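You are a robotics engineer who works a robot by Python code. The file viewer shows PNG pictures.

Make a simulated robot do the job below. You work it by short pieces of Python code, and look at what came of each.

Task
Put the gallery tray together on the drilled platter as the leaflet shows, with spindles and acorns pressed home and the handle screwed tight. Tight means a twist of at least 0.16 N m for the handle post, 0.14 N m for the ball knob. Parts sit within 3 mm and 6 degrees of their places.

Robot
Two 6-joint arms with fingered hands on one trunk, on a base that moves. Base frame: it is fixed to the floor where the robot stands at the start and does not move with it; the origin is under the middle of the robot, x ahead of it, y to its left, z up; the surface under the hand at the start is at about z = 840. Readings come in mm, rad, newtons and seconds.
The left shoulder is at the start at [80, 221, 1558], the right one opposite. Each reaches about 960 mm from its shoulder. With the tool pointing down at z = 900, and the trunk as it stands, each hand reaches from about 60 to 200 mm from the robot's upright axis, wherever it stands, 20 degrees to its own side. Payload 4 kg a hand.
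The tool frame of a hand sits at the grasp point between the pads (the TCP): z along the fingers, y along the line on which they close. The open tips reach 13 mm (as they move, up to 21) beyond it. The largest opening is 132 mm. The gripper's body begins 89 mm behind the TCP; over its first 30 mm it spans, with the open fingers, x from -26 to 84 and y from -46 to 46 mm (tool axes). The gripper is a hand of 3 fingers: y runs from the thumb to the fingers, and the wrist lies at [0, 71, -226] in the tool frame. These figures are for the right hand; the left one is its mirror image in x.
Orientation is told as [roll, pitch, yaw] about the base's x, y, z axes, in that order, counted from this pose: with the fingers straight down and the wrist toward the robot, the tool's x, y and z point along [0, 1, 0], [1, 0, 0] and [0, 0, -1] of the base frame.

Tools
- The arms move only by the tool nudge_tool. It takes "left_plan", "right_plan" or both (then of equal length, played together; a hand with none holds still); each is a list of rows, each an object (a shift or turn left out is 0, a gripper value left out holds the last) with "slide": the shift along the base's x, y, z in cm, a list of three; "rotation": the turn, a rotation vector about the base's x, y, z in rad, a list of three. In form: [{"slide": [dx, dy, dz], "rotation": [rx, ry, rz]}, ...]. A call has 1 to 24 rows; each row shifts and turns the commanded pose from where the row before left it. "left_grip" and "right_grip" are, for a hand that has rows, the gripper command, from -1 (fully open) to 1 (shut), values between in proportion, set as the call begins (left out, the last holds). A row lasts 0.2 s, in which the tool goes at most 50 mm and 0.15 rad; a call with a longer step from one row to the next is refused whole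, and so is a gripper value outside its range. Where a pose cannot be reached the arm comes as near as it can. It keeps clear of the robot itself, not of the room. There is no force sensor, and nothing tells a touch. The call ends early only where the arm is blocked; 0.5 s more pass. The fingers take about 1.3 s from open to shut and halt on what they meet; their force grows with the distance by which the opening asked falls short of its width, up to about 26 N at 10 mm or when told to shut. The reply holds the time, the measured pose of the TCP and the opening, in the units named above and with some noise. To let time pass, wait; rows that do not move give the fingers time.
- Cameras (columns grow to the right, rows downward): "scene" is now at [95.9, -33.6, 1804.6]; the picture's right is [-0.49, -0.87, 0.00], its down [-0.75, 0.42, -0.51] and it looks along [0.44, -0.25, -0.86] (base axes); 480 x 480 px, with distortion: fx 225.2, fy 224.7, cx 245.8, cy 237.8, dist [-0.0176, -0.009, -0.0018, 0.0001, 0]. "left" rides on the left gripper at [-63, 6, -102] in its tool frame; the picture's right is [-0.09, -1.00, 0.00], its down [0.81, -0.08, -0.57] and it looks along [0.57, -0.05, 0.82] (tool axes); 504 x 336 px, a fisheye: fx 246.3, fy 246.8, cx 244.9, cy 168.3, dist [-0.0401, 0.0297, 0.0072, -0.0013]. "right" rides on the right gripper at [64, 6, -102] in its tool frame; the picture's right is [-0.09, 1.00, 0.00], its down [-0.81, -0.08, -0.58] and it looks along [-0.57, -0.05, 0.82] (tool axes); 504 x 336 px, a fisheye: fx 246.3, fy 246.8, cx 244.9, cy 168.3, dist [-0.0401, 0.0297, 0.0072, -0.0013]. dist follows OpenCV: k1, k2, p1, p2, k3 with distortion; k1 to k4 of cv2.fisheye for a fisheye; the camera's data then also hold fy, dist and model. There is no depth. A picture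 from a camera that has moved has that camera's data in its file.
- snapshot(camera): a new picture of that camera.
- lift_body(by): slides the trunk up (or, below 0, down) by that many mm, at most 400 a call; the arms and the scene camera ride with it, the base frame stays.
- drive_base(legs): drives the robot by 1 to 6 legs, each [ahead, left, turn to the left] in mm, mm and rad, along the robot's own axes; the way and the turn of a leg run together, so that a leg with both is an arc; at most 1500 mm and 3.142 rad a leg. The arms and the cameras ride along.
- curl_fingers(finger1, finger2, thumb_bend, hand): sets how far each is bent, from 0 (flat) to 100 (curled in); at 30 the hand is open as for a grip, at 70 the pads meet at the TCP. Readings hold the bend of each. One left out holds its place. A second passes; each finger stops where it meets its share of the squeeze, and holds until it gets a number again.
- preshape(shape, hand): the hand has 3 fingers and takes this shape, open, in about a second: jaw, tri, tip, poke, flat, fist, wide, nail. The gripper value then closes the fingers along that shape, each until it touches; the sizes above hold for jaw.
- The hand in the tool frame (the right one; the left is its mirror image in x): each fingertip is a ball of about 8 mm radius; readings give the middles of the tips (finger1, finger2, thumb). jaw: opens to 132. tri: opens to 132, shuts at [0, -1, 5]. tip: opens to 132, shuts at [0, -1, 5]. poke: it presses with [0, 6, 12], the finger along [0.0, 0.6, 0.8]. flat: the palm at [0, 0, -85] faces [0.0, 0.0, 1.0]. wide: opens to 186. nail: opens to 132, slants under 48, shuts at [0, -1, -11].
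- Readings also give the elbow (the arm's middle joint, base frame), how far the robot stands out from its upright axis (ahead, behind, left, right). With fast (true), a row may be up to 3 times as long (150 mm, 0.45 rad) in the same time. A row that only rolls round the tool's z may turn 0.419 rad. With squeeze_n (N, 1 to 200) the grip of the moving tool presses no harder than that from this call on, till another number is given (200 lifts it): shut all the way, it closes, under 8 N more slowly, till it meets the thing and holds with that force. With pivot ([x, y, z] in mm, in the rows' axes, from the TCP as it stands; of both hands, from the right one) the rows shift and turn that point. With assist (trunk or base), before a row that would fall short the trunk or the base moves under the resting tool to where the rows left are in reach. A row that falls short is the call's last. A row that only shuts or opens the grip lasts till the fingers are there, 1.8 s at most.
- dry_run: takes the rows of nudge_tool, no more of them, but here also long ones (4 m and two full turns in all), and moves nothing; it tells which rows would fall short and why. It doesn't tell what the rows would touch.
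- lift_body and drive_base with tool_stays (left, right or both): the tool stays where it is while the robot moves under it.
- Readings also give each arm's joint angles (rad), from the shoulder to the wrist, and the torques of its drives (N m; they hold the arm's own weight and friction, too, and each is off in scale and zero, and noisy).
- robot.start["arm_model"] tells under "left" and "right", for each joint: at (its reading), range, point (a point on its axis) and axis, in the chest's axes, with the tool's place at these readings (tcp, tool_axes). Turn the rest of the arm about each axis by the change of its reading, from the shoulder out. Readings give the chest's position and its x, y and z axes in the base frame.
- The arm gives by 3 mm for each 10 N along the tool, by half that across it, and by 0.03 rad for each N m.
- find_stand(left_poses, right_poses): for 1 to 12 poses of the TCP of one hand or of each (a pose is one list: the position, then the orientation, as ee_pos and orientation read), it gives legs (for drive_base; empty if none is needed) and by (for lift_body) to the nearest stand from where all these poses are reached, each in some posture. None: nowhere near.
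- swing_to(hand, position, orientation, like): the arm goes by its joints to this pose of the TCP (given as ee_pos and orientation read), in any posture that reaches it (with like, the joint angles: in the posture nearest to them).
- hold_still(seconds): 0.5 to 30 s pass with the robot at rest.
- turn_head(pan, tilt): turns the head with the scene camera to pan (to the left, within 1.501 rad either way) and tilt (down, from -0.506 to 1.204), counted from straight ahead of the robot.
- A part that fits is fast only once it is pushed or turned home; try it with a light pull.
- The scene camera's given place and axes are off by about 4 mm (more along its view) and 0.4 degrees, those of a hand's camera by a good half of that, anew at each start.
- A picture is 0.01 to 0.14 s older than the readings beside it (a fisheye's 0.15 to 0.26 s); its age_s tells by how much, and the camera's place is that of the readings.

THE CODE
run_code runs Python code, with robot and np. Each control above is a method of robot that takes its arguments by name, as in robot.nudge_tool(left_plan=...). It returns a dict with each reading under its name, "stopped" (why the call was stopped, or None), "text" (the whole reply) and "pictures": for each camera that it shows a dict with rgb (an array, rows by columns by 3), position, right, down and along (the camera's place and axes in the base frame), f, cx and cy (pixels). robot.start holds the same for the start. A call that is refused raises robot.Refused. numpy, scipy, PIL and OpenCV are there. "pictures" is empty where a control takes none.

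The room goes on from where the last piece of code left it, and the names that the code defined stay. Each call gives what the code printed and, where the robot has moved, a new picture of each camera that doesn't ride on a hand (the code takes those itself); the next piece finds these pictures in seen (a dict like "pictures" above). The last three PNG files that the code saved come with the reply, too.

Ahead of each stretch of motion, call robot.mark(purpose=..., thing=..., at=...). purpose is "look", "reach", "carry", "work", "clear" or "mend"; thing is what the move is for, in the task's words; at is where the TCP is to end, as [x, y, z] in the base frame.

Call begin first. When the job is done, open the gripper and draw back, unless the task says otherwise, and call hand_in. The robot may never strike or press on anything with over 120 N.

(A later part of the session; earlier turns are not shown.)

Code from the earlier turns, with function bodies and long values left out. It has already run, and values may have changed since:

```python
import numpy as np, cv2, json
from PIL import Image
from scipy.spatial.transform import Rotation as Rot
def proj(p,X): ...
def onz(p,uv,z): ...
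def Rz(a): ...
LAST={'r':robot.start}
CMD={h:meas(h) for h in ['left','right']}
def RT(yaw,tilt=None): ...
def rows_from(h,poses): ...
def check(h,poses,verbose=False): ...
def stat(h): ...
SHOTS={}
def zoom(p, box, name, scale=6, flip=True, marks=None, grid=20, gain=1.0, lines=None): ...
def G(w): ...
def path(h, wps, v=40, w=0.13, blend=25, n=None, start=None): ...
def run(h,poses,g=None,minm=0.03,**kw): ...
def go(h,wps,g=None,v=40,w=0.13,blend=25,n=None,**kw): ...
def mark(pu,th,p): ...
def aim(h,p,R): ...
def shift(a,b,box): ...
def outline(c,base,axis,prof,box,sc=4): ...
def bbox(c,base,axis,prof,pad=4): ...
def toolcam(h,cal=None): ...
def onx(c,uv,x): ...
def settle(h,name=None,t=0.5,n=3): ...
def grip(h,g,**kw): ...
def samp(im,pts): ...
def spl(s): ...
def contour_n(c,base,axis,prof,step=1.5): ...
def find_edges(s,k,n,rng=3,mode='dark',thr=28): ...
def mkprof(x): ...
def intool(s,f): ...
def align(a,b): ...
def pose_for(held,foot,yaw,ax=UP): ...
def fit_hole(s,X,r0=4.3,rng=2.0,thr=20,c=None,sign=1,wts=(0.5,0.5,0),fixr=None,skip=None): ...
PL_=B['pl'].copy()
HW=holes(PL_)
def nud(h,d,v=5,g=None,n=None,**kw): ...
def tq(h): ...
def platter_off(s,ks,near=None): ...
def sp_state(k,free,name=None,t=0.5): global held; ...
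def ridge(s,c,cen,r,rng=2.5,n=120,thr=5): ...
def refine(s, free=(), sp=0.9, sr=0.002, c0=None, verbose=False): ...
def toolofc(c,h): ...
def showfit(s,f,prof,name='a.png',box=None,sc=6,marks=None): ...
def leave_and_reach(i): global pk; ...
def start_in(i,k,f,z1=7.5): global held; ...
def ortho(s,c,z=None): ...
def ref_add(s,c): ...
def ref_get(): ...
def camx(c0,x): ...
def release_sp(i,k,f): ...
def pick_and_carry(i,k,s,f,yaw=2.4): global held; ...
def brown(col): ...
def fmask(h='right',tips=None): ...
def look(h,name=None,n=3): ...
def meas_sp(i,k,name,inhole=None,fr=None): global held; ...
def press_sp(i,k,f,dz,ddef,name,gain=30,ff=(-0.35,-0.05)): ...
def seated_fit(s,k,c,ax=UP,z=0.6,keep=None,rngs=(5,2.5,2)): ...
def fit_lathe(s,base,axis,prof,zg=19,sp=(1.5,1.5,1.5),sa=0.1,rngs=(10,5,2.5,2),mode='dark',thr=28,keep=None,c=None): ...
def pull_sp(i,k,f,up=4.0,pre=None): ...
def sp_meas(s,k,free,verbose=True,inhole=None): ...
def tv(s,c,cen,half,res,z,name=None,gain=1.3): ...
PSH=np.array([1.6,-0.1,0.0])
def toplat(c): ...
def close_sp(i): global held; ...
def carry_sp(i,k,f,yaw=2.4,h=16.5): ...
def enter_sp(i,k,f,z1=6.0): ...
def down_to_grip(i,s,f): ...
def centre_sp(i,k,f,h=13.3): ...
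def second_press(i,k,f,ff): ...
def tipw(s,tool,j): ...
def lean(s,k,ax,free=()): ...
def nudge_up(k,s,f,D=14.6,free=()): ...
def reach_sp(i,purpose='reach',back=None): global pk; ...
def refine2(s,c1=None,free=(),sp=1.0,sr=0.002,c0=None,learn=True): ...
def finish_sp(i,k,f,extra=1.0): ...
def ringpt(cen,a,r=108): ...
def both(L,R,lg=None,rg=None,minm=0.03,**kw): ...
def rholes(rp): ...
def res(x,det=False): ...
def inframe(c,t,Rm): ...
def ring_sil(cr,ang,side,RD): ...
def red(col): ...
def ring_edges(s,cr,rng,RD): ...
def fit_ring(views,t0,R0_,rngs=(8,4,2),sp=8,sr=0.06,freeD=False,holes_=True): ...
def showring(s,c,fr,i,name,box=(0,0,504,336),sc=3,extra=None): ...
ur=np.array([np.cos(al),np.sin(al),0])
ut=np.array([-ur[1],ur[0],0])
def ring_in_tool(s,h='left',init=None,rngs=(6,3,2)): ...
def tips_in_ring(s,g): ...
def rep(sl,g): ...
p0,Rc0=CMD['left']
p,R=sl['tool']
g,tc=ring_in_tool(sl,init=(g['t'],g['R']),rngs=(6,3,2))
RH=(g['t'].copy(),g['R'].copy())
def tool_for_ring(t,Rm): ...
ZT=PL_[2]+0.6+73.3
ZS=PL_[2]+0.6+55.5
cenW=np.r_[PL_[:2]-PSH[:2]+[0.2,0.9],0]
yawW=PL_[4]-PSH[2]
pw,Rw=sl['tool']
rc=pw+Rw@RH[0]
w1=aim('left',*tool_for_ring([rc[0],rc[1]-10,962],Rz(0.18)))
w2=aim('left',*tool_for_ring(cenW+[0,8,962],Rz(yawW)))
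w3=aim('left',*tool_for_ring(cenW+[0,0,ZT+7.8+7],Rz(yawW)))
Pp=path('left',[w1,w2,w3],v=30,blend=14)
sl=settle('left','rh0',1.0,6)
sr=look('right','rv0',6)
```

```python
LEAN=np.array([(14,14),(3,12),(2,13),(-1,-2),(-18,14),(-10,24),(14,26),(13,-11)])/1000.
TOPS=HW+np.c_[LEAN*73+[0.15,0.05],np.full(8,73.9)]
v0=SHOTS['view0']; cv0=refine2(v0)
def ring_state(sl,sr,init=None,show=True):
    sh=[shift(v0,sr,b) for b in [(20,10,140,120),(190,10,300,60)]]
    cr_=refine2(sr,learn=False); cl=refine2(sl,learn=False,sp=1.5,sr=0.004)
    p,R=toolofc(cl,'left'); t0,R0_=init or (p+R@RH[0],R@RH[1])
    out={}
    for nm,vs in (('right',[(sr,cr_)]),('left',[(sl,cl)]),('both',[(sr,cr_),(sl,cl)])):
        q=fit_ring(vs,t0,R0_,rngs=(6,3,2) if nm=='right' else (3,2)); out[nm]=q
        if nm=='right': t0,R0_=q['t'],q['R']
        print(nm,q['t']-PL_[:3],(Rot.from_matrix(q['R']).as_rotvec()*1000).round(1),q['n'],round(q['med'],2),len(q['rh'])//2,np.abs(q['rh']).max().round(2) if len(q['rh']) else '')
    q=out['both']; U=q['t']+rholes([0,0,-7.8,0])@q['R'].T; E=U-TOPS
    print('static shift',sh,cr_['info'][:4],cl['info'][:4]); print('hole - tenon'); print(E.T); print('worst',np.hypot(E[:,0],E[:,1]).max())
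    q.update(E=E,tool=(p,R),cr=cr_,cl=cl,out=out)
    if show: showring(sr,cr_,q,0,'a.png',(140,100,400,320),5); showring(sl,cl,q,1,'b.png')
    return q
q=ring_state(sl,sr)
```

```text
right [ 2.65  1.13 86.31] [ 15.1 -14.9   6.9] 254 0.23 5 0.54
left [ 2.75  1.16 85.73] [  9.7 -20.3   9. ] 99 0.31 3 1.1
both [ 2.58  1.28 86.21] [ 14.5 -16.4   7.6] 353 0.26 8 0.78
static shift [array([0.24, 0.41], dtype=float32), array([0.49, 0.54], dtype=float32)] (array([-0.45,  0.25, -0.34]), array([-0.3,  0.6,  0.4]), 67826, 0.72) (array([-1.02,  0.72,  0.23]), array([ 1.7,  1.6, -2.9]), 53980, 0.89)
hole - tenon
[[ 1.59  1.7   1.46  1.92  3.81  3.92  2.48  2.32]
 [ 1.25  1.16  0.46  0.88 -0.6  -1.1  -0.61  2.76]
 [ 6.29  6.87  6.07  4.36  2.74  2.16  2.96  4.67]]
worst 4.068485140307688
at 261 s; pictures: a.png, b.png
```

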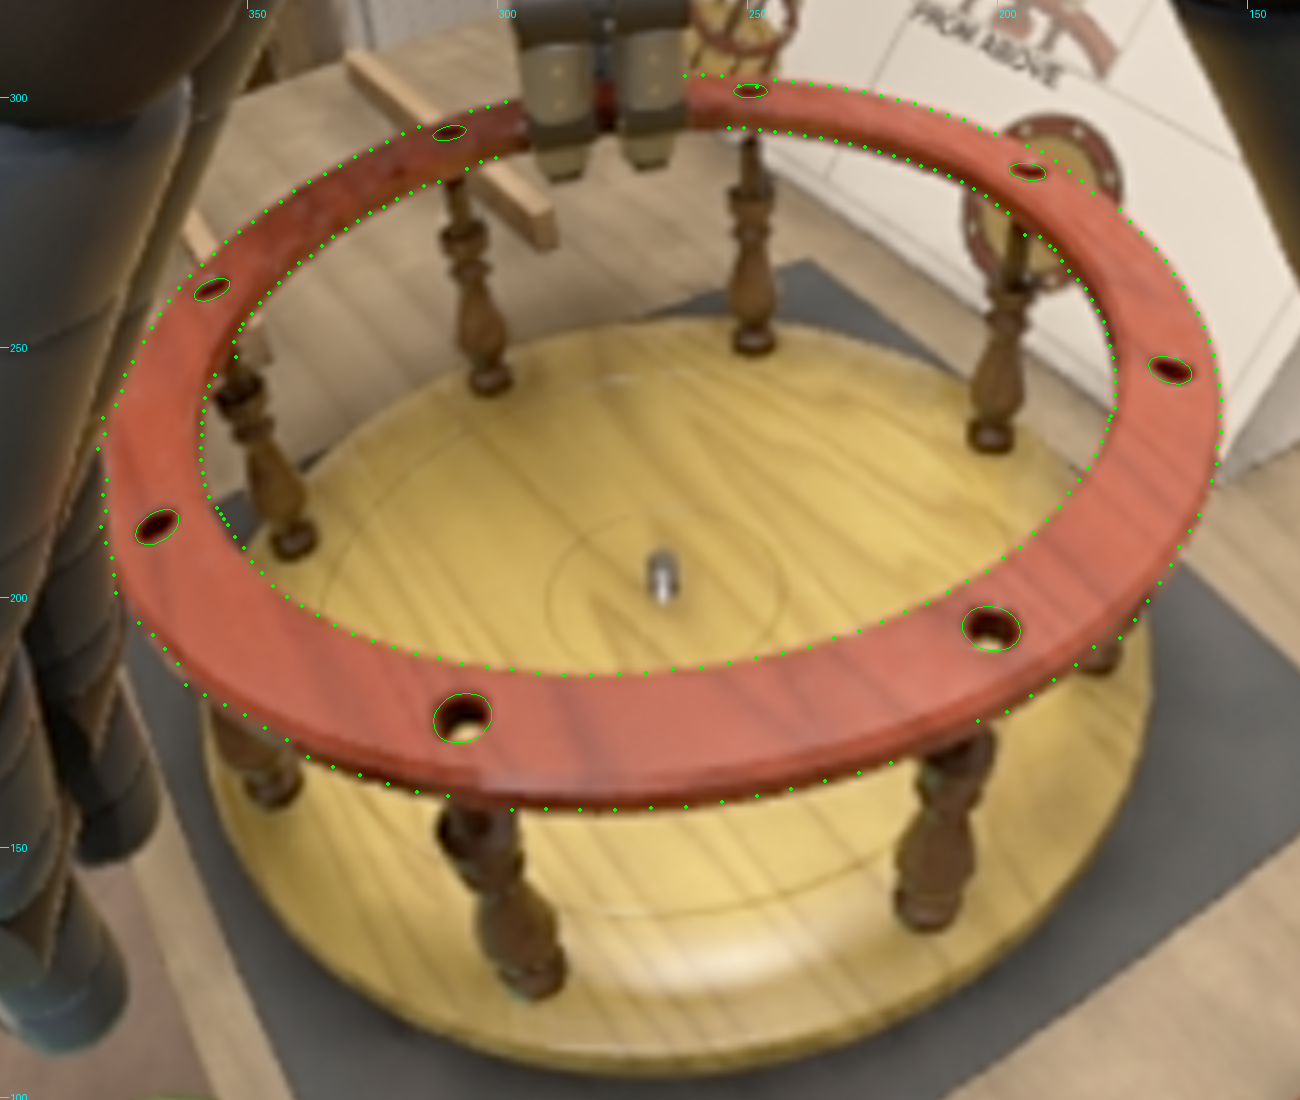

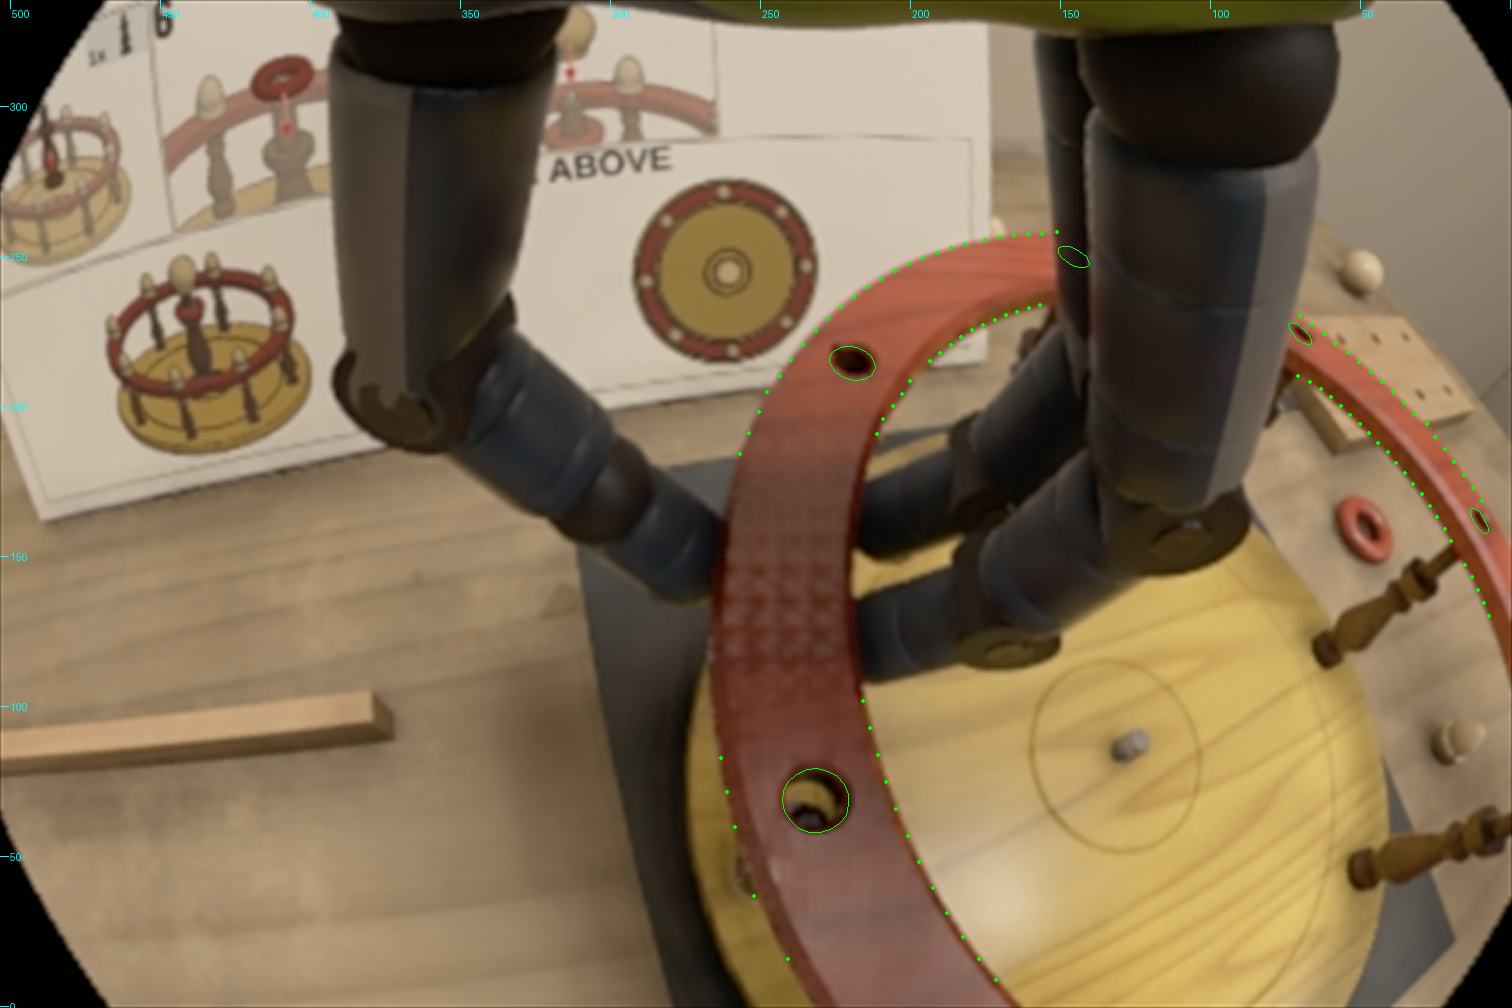

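```python
from scipy.optimize import minimize
def best_ring(TOPS):
    H0=rholes([0,0,0,0])
    fn=lambda x:np.linalg.norm(((H0@Rz(x[2]/108).T)[:,:2]+PL_[:2]+x[:2]-TOPS[:,:2]),axis=1)
    so=minimize(lambda x:(fn(x)**8).sum()**(1/8),np.zeros(3),method='Nelder-Mead'); return so.x,fn(so.x)
xb,eb=best_ring(TOPS); print(xb,eb)
def ring_move(q,gap,gain=1.0,n=3,tilt=(0,0),dxy=(0,0)):
    p,R=q['tool']; tt=np.r_[PL_[:2]+xb[:2]+dxy,ZT+7.8+gap]; Rt=Rot.from_rotvec([tilt[0],tilt[1],0]).as_matrix()@Rz(xb[2]/108)
    rv=Rot.from_matrix(Rt@q['R'].T).as_rotvec()*gain; dR=Rot.from_rotvec(rv).as_matrix()
    tt=q['t']+(tt-q['t'])*[gain,gain,1]; p1=tt+dR@(p-q['t']); p0,Rc0=CMD['left']; print('tool delta',p1-p,rv*1000)
    go('left',[(p0+p1-p,dR@Rc0)],n=n)
    sl=settle('left',None,0.7,5); sr=look('right',None,5); q=ring_state(sl,sr); q['sl']=sl; q['sr']=sr; return q
RH=(q['tool'][1].T@(q['t']-q['tool'][0]),q['tool'][1].T@q['R'])
mark('work','ring',[623,151,921])
q=ring_move(q,2.5,0.85)
```

```text
[ 0.42  0.78 -0.27] [0.81 0.29 0.31 1.11 1.52 1.28 1.53 1.56]
tool delta [-0.99 -0.79 -3.82] [-12.28  13.92  -8.56]
right [ 0.32  0.32 83.43] [10.5 -7.6 -6.1] 253 0.19 4 0.58
left [ 0.36  0.23 82.99] [  7.2 -15.4  -1.8] 103 0.29 2 1.05
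both [ 0.18  0.36 83.5 ] [ 9.9 -8.8 -3.6] 356 0.24 6 0.85
static shift [array([0.23, 0.44], dtype=float32), array([0.54, 0.6 ], dtype=float32)] (array([-0.45,  0.27, -0.37]), array([-0.5,  0.6,  0.5]), 68818, 0.73) (array([-0.22,  0.98, -0.84]), array([ 3.3,  0.5, -1.5]), 52756, 0.89)
hole - tenon
[[-0.85  0.12  0.22  0.31  1.35  0.6  -1.18 -0.99]
 [-0.91 -0.64 -0.49  0.77 -0.36 -1.22 -1.58  0.95]
 [ 2.75  3.23  2.87  1.88  0.84  0.37  0.73  1.72]]
worst 1.97380975654989
at 263 s; pictures: scene, a.png, b.png
```

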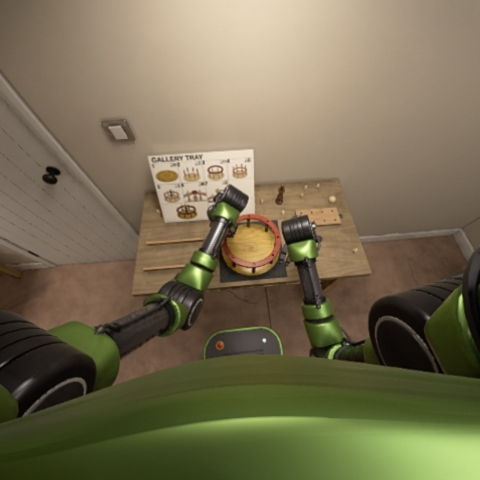

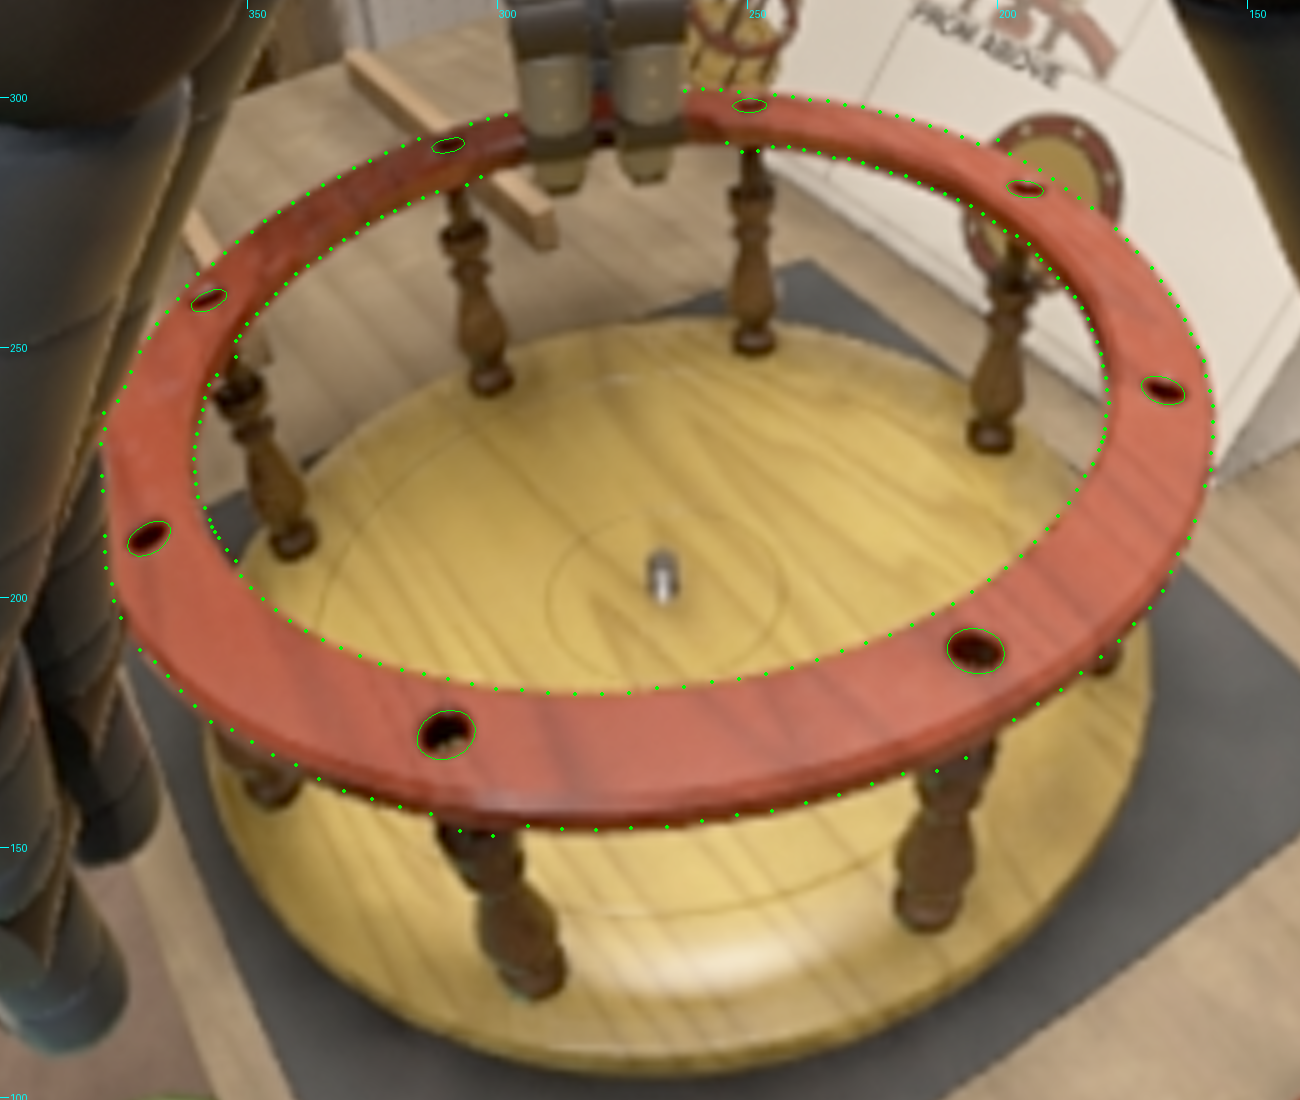

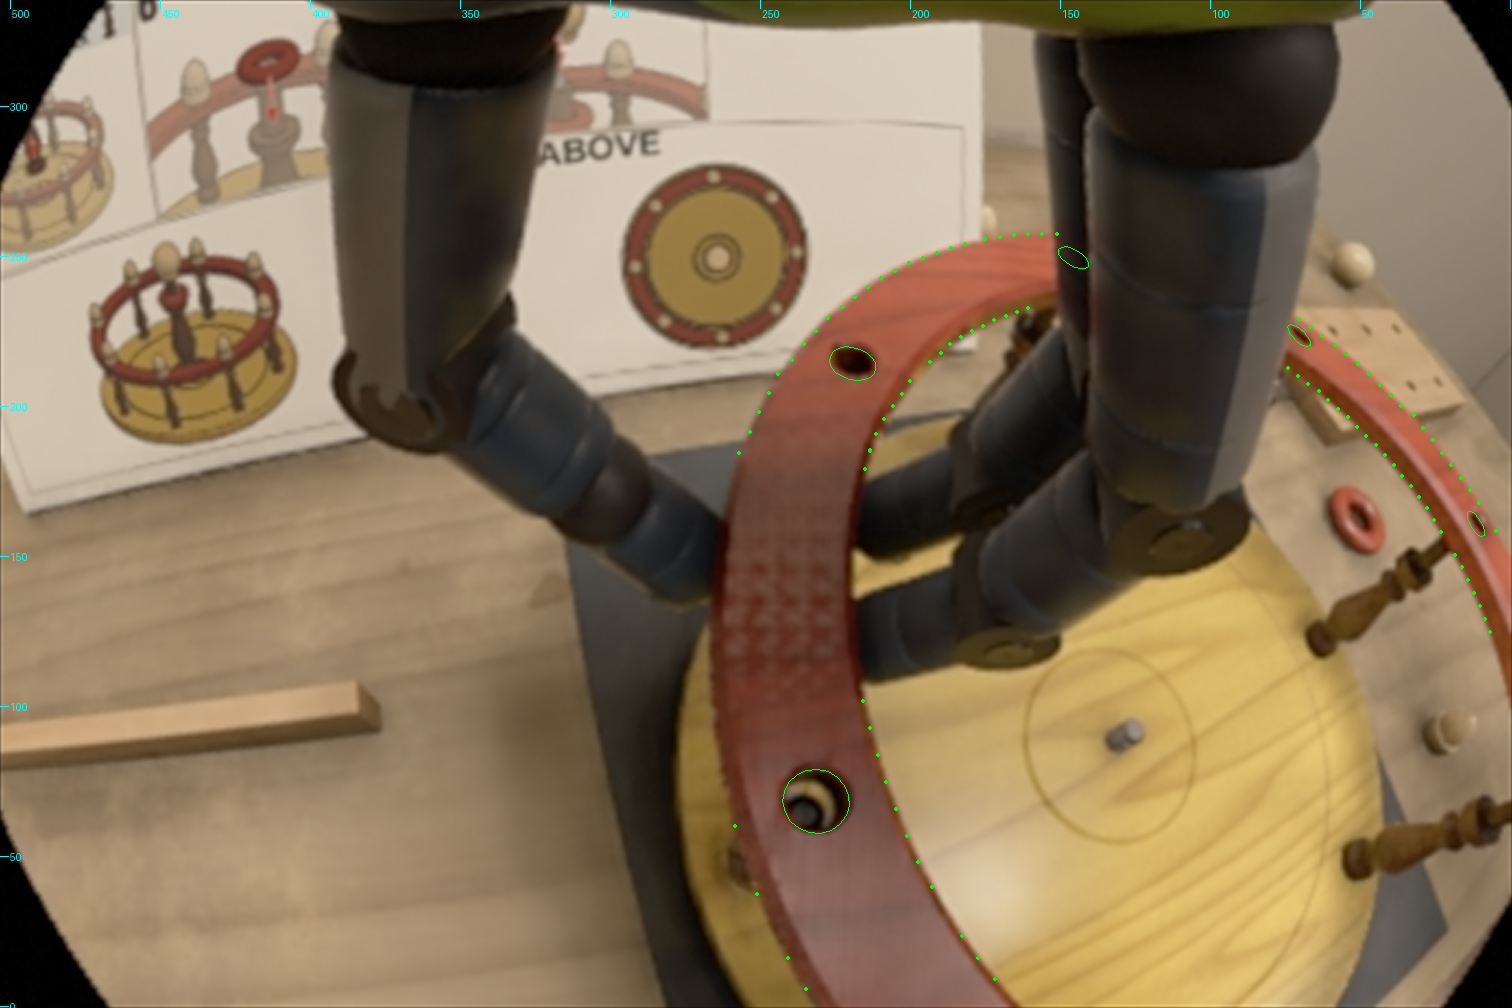

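```python
def ring_step(d,rv=(0,0,0),n=4):
    p0,Rc0=CMD['left']; go('left',[(p0+np.array(d,float),Rot.from_rotvec(rv).as_matrix()@Rc0)],n=n)
    sl=settle('left',None,0.7,5); sr=look('right',None,5); q=ring_state(sl,sr); q['sl']=sl; q['sr']=sr
    print('ring in tool',(Rot.from_matrix(q['tool'][1].T@q['R']@RH[1].T).as_rotvec()*1000).round(0),'off',q['tool'][0]-CMD['left'][0],sl['tq'],sl['w']); return q
print(q['tool'][0]-CMD['left'][0],q['sl']['tq'])
q=ring_step([0.2,0.35,-5.5])
```

```text
[2.73 0.57 0.22] [-0.45 12.26  4.78 -0.19 -0.41  0.  ]
right [ 1.11  1.08 82.32] [-21.4  17.5  -7.9] 254 0.23 7 0.51
left [ 1.36  1.21 81.51] [-26.4  10.7  -5.6] 94 0.27 2 1.12
both [ 1.14  1.25 82.15] [-21.8  16.3  -6.7] 347 0.24 8 0.63
static shift [array([0.22, 0.43], dtype=float32), array([0.59, 0.5 ], dtype=float32)] (array([-0.4 ,  0.31, -0.41]), array([-0.4,  0.6,  0.5]), 67971, 0.73) (array([-1.39, -0.82,  0.11]), array([ 0.9,  1.9, -1.1]), 52908, 0.89)
hole - tenon
[[-0.1   1.1   1.31  1.31  2.12  1.13 -0.75 -0.47]
 [-0.62 -0.26  0.13  1.66  0.64 -0.31 -0.91  1.36]
 [-1.3  -2.45 -1.9   0.03  2.21  3.37  2.82  0.89]]
worst 2.2137808568784925
ring in tool [-29.  -9.   2.] off [3.23 0.4  0.21] [ 0.34 11.47  4.7  -0.44 -0.3  -0.07] 20.5
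at 265 s; pictures: scene, a.png, b.png
```

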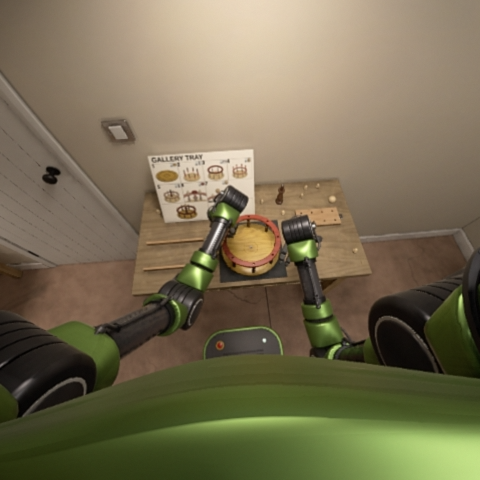

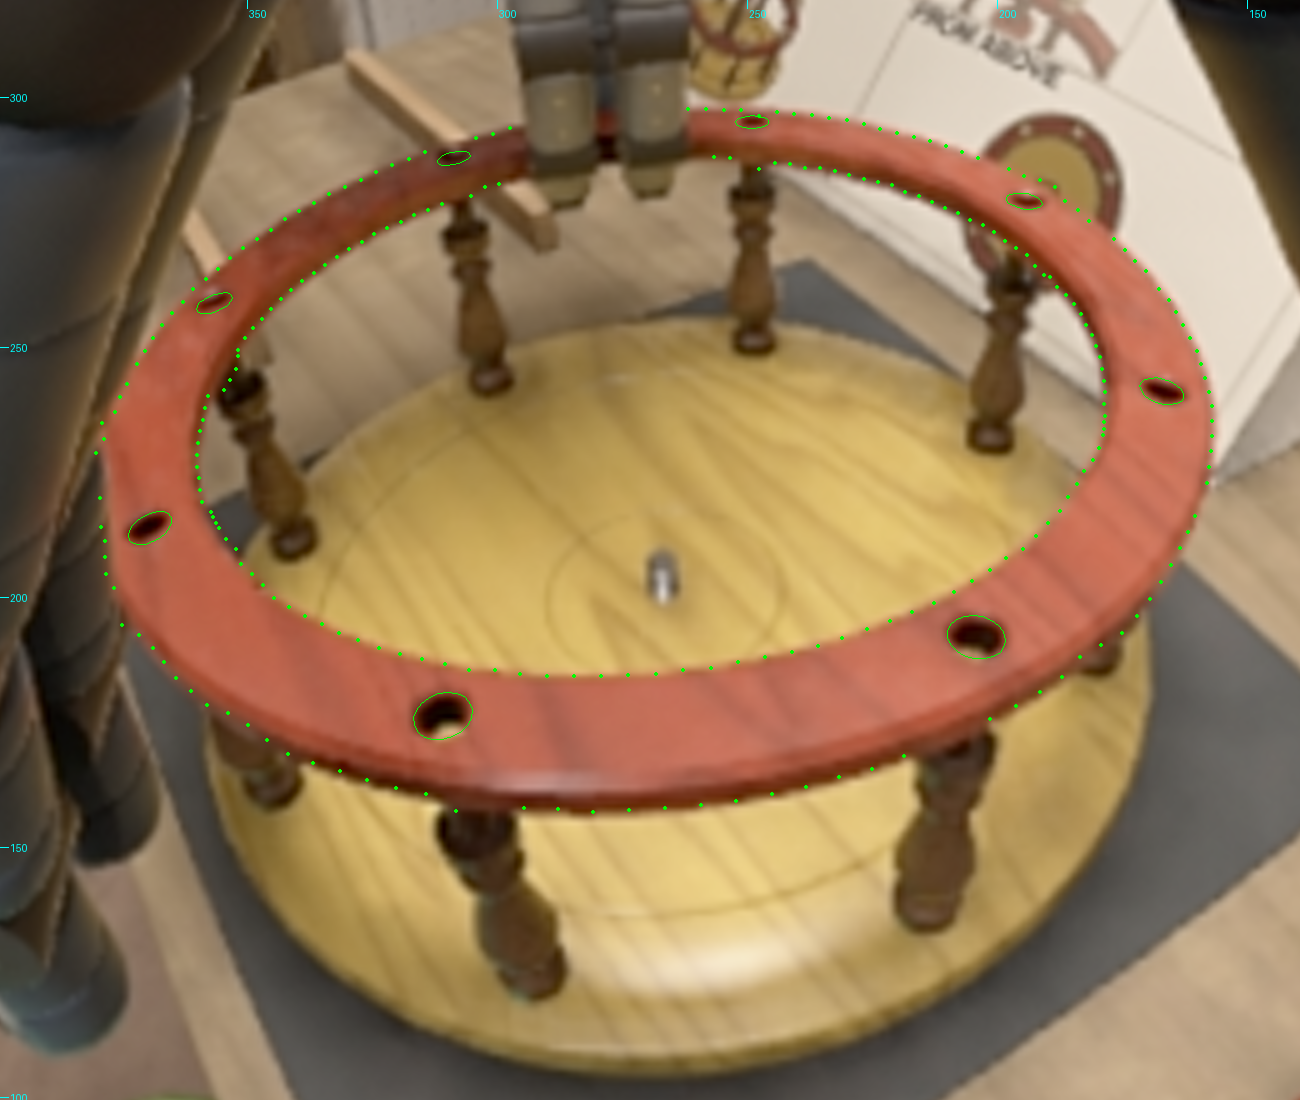

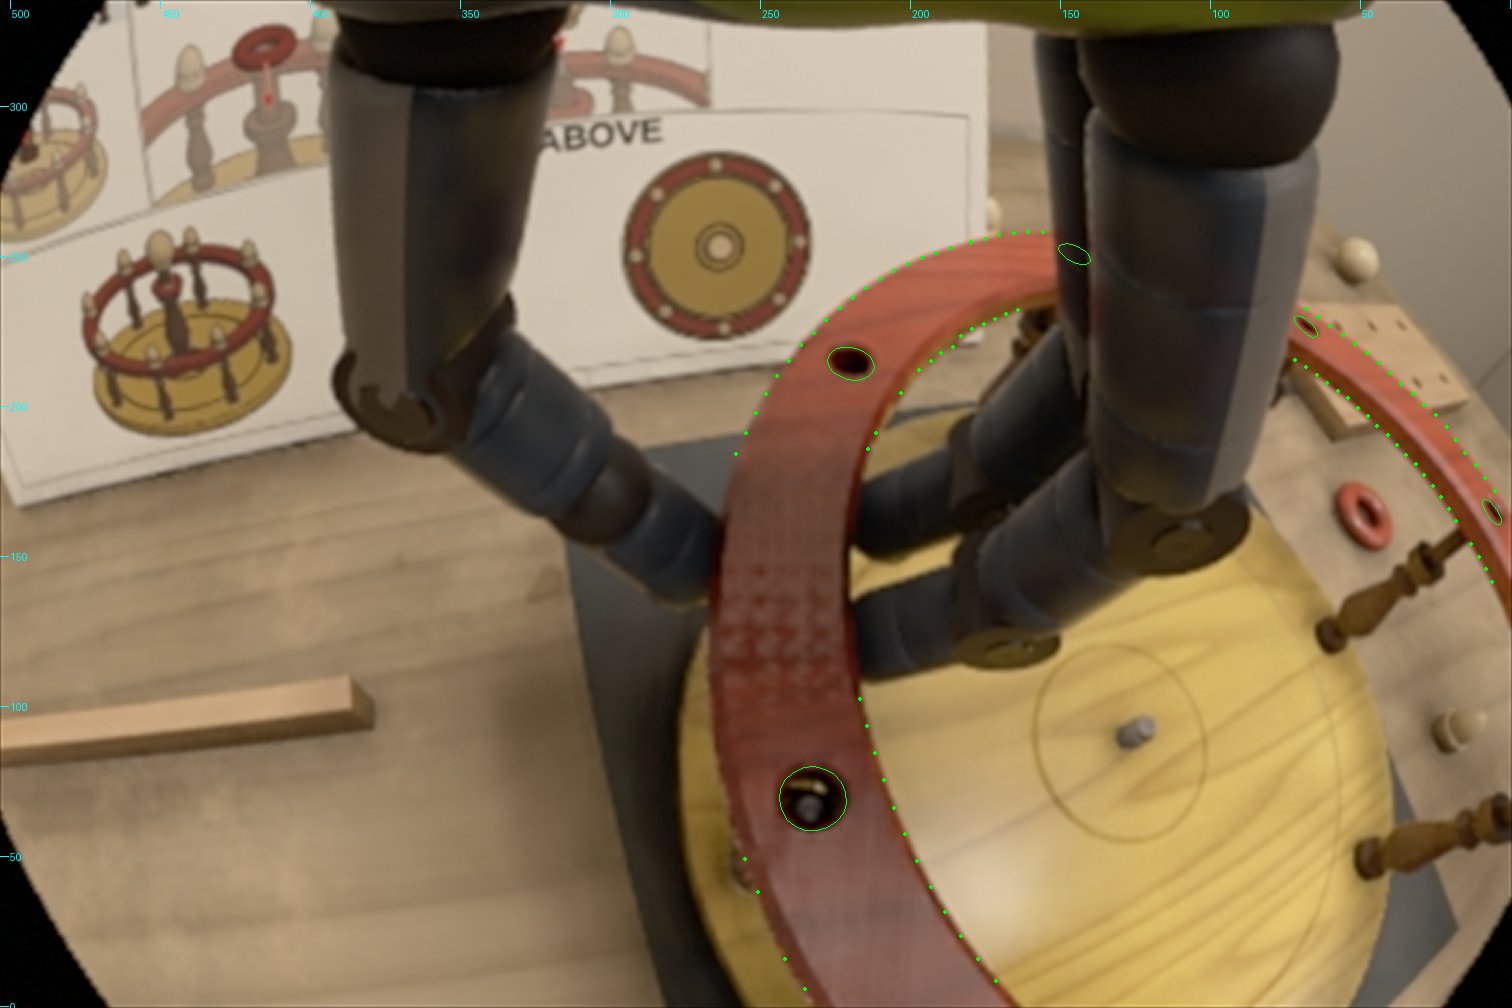

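```python
def ring_mask(c,q,pad=2.0):
    cr=inframe(c,q['t'],q['R'])
    def keep(k):
        ok=np.ones(len(k),bool)
        for z in (0,-7.8):
            r=np.linalg.norm(onz(cr,k,z)[:,:2],axis=1); ok&=(r<97-pad)|(r>119+pad)
        return ok
    return keep
def leans_now(q,show=True):
    out={}
    for nm,s_,c in (('R',q['sr'],q['cr']),('L',q['sl'],q['cl'])):
        for j in range(8):
            uv=proj(c,HW[j]+[0,0,50])[0]
            if not(5<uv[0]<500 and 5<uv[1]<330) or (nm=='L' and j not in (5,6)): continue
            p2=seated_fit(s_,j,c,np.r_[LEAN[j],1],keep=ring_mask(c,q),rngs=(2.5,2))
            if p2: print(nm,j,(p2['axis'][:2]*1000).round(0),'was',LEAN[j]*1000,p2['inl'],round(p2['med'],2),(p2['sd'][3:5]*1000).round(0))
leans_now(q)
ims=[np.array(zoom(x,(285,225,375,310),None,8,gain=1.4)) for x in (v0,q['sr'])]
Image.fromarray(np.hstack(ims)).save('a.png')
```

```text
R 0 [15. 12.] was [14. 14.] 37 0.18 [6. 6.]
R 1 [ 9. -0.] was [ 3. 12.] 20 0.47 [4. 6.]
R 2 [ 8. 14.] was [ 2. 13.] 37 0.21 [3. 7.]
R 3 [ 1. 20.] was [-1. -2.] 38 0.16 [3. 5.]
R 4 [-24.  67.] was [-18.  14.] 14 0.24 [11. 25.]
R 5 [-9. 18.] was [-10.  24.] 46 0.13 [3. 4.]
R 6 [ 5. 22.] was [14. 26.] 47 0.09 [5. 4.]
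L 5 [-14.  -5.] was [-10.  24.] 64 0.09 [3. 5.]
L 6 [ 9. 16.] was [14. 26.] 74 0.11 [2. 5.]
at 265 s; pictures: a.png
```

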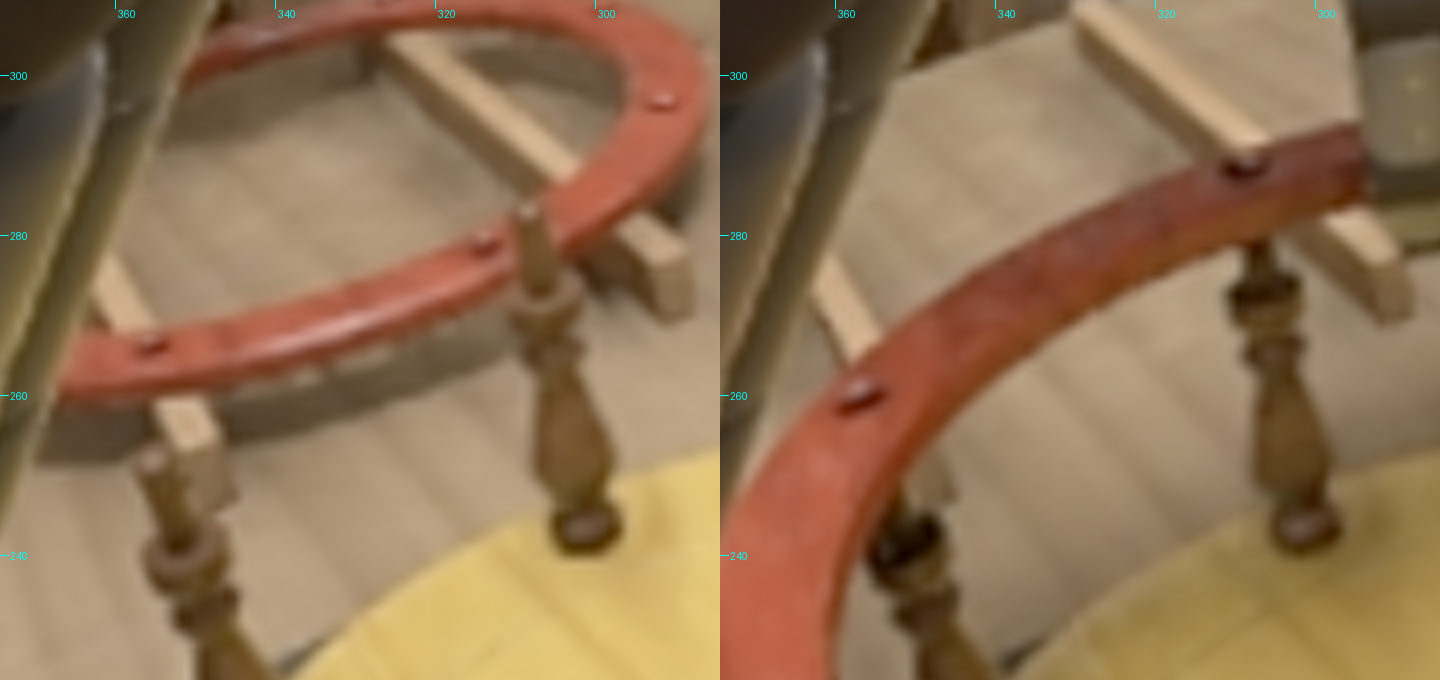

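```python
cw=np.r_[q['t'][:2]-PSH[:2],0]
a1,a2=np.radians(-67.5),np.radians(-157.5)
T1=np.r_[ringpt(cw,a1),0]; T2=np.r_[ringpt(cw,a2),0]; mid=(T1+T2)/2; YR=float(np.arctan2(*(T2-T1)[1::-1])); print(mid,YR,np.linalg.norm(T2-T1))
tgt=aim('right',mid+[0,0,962],RT(YR,np.array([-np.sin(YR),np.cos(YR),0])*-0.007)); print(tgt[1][:,1])
PR=path('right',[(tgt[0]+[0,0,18],tgt[1]),tgt],v=25,blend=8)
p0,Rc0=CMD['left']; PLf=path('left',[(p0+[-0.6,-0.5,0],Rc0)],n=len(PR))
print(robot.dry_run(left_plan=rows_from('left',PLf),right_plan=rows_from('right',PR))['text'])
mark('reach','ring',tgt[0]); both(PLf,PR)
def ring_state(sl,sr,init=None,show=True):
    cr_=refine2(sr,learn=False); cl=refine2(sl,learn=False,sp=1.5,sr=0.004)
    p,R=toolofc(cl,'left'); t0,R0_=init or (p+R@RH[0],R@RH[1]); out={}
    for nm,vs in (('right',[(sr,cr_)]),('both',[(sr,cr_),(sl,cl)])):
        q=fit_ring(vs,t0,R0_,rngs=(8,4,2) if nm=='right' else (3,2)); out[nm]=q; t0,R0_=q['t'],q['R']
        print(nm,q['t']-PL_[:3],(Rot.from_matrix(q['R']).as_rotvec()*1000).round(1),q['n'],round(q['med'],2),len(q['rh'])//2,np.abs(q['rh']).max().round(2) if len(q['rh']) else '')
    U=q['t']+rholes([0,0,-7.8,0])@q['R'].T; E=U-TOPS
    print(cr_['info'][:4],cl['info'][:4]); print('hole - tenon'); print(E.T)
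    q.update(E=E,tool=(p,R),rtool=toolofc(cr_,'right'),cr=cr_,cl=cl,out=out,sl=sl,sr=sr)
    tr=(q['rtool'][0]+sr['tips']@q['rtool'][1].T-q['t'])@q['R']; print('right tips r,ang,clear',np.hypot(tr[:,0],tr[:,1]),np.degrees(np.arctan2(tr[:,1],tr[:,0])),tr[:,2]-8,'roff',q['rtool'][0]-CMD['right'][0],sr['tq'][:3],'loff',p-CMD['left'][0],sl['tq'][:3])
    if show: showring(sr,cr_,q,0,'a.png'); showring(sl,cl,q,1,'b.png')
    return q
def rlook(q): 
    sl=settle('left',None,0.6,4); sr=look('right',None,4); return ring_state(sl,sr,(q['t'],q['R']))
q=rlook(q)
```

```text
[553.72 -18.36   0.  ] 2.7488935718910694 152.7350647362943
[-0.92  0.38  0.  ]
every row is in reach
left fingertips at the last pose, as now bent (base frame): [[585.0, -212.0, 934.0], [599.0, -232.0, 934.0], [620.0, -202.0, 932.0]]
right fingertips at the last pose, as now bent (base frame): [[402.0, -259.0, 957.0], [422.0, -246.0, 957.0], [497.0, -375.0, 957.0]]
right [-0.01  1.16 82.02] [-20.1  12.2  -3.2] 175 0.24 3 0.39
both [-0.06  1.43 81.89] [-20.4   8.9  -2.4] 262 0.33 6 0.8
(array([-0.58, -0.4 , -0.61]), array([-0.7,  0.9, -0.4]), 74395, 0.85) (array([-0.05,  0.67,  0.44]), array([ 3. ,  0.3, -1. ]), 51440, 0.89)
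hole - tenon
[[-1.24 -0.36 -0.3  -0.17  0.96  0.31 -1.44 -1.28]
 [ 0.05  0.28  0.33  1.51  0.35 -0.46 -0.73  1.88]
 [-0.76 -2.04 -2.01 -0.69  1.15  2.43  2.4   1.08]]
right tips r,ang,clear [114.48  97.57 104.84] [-153.11 -162.74  -66.95] [5.28 5.34 6.25] roff [ 3.43 -0.26 -0.8 ] [-0.39  6.61  7.2 ] loff [2.25 1.37 0.58] [-0.3  12.08  4.23]
at 267 s; pictures: scene, a.png, b.png
```

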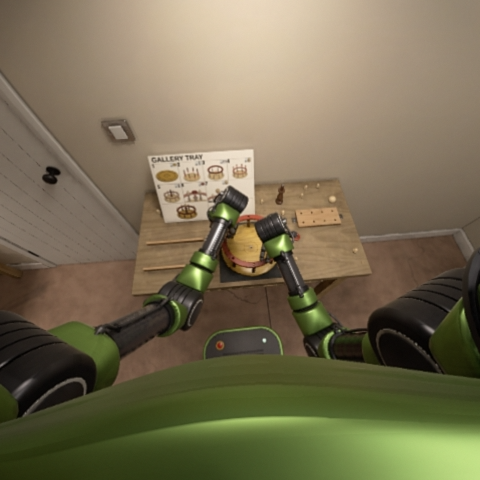

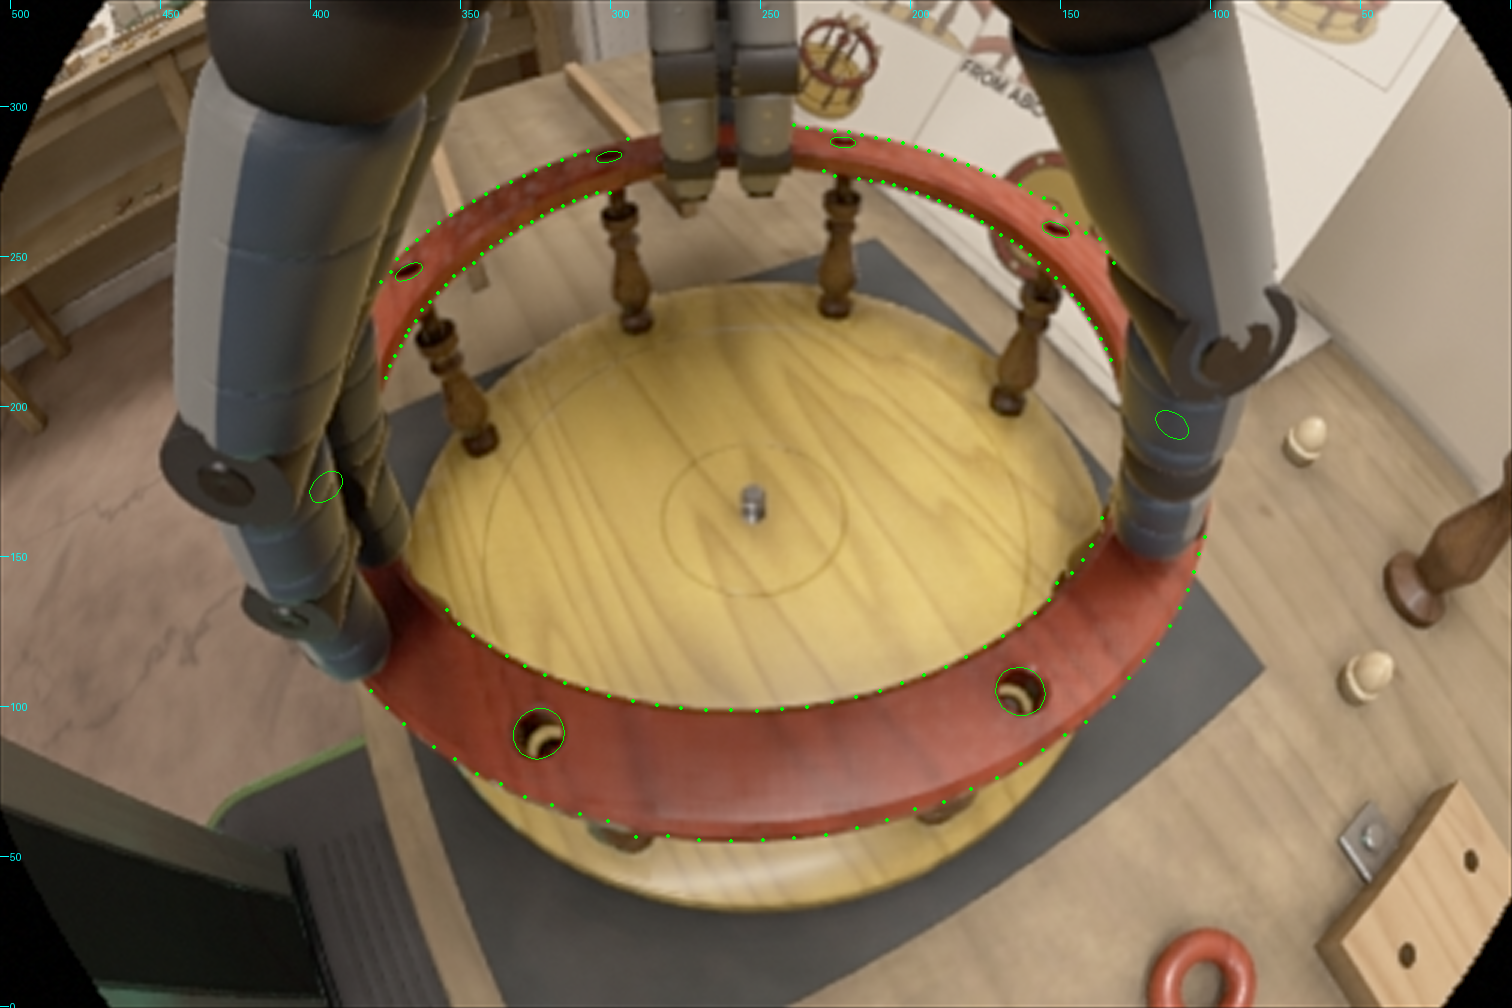

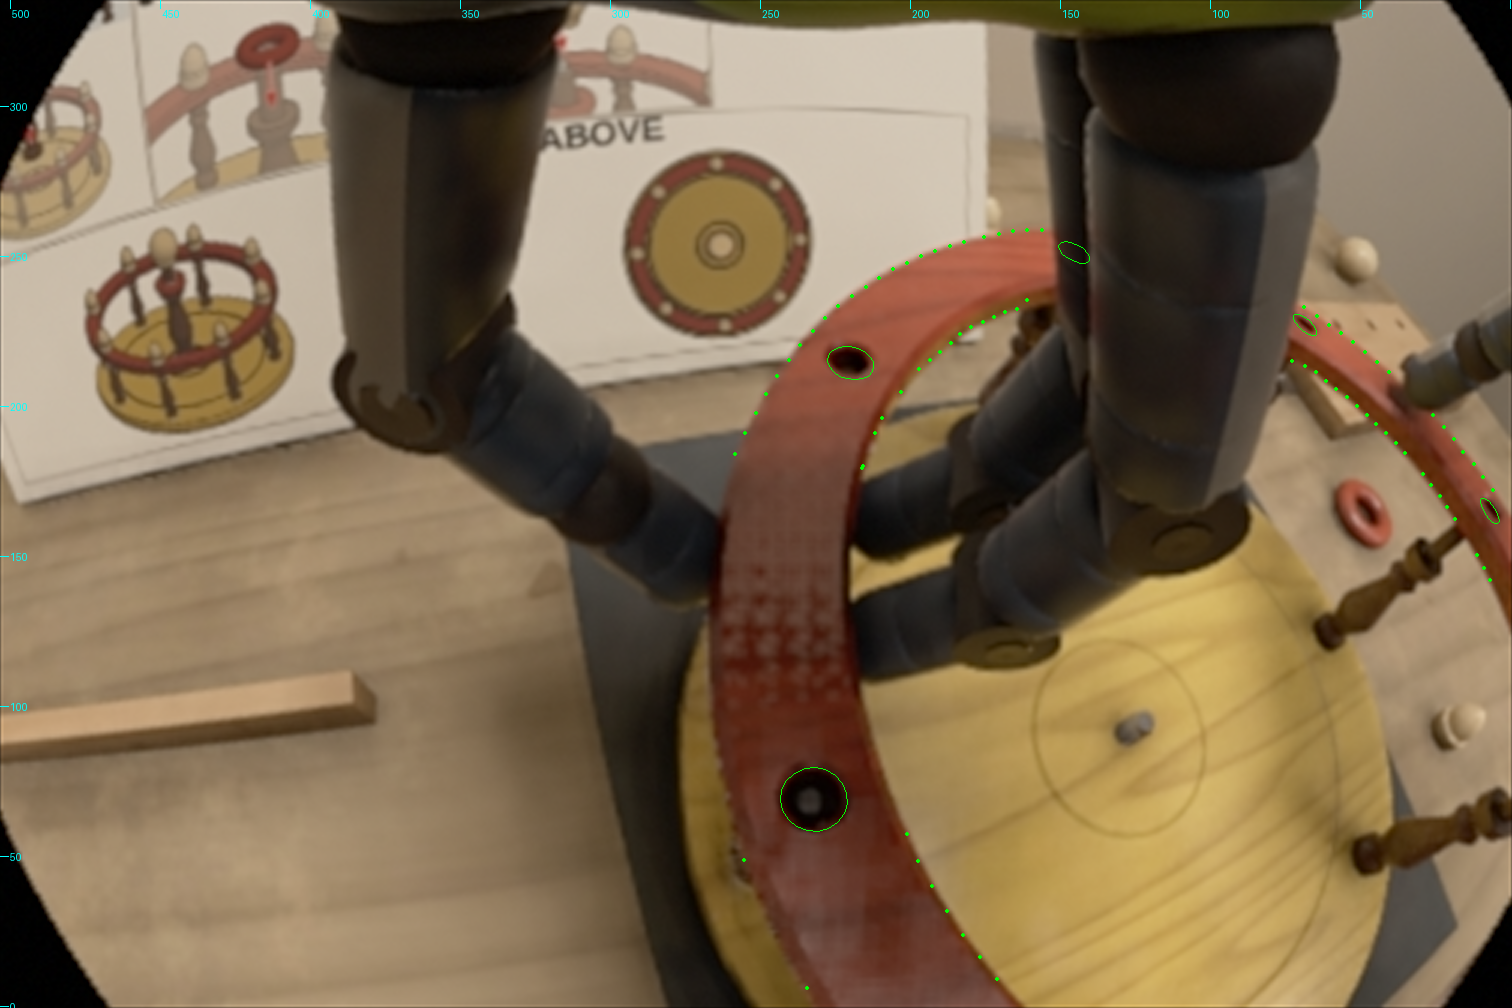

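```python
pr0,Rr0=CMD['right']; pl0,Rl0=CMD['left']
PR=path('right',[(pr0+[-1.2,-2.2,-4.5],Rr0)],n=2); PR+=path('right',[(pr0+[-1.4,-2.2,-11.5],Rr0)],n=4,start=PR[-1])
PLf=path('left',[(pl0+[0.4,-0.55,0],Rl0)],n=2); PLf+=[PLf[-1]]*4
mark('work','ring',PR[-1][0]); both(PLf,PR)
q=rlook(q)
```

```text
right [ 0.77  0.42 82.56] [131.  -52.1  -8.3] 151 0.32 2 0.35
both [ 0.87  0.56 81.92] [138.7 -54.2 -12.3] 251 0.28 3 1.56
(array([-0.72, -0.72, -0.17]), array([-0.8,  0.2,  0.7]), 80055, 0.82) (array([-1.27,  0.45,  0.53]), array([ 1.6,  2.2, -2.1]), 51613, 0.9)
hole - tenon
[[  0.04   1.44   1.81   1.86   2.56   1.38  -0.67  -0.43]
 [ -1.05  -1.12  -0.34   2.18   2.18   1.66   0.66   1.93]
 [  6.05  14.95  15.27   6.83  -5.43 -14.33 -14.66  -6.22]]
right tips r,ang,clear [117.53 101.1  103.29] [-153.48 -162.79  -68.19] [8.35 4.21 7.07] roff [ 1.52 -0.28 -1.34] [-0.21  6.96  7.97] loff [2.48 1.55 1.26] [-0.6  12.11  4.24]
at 269 s; pictures: scene, a.png, b.png
```

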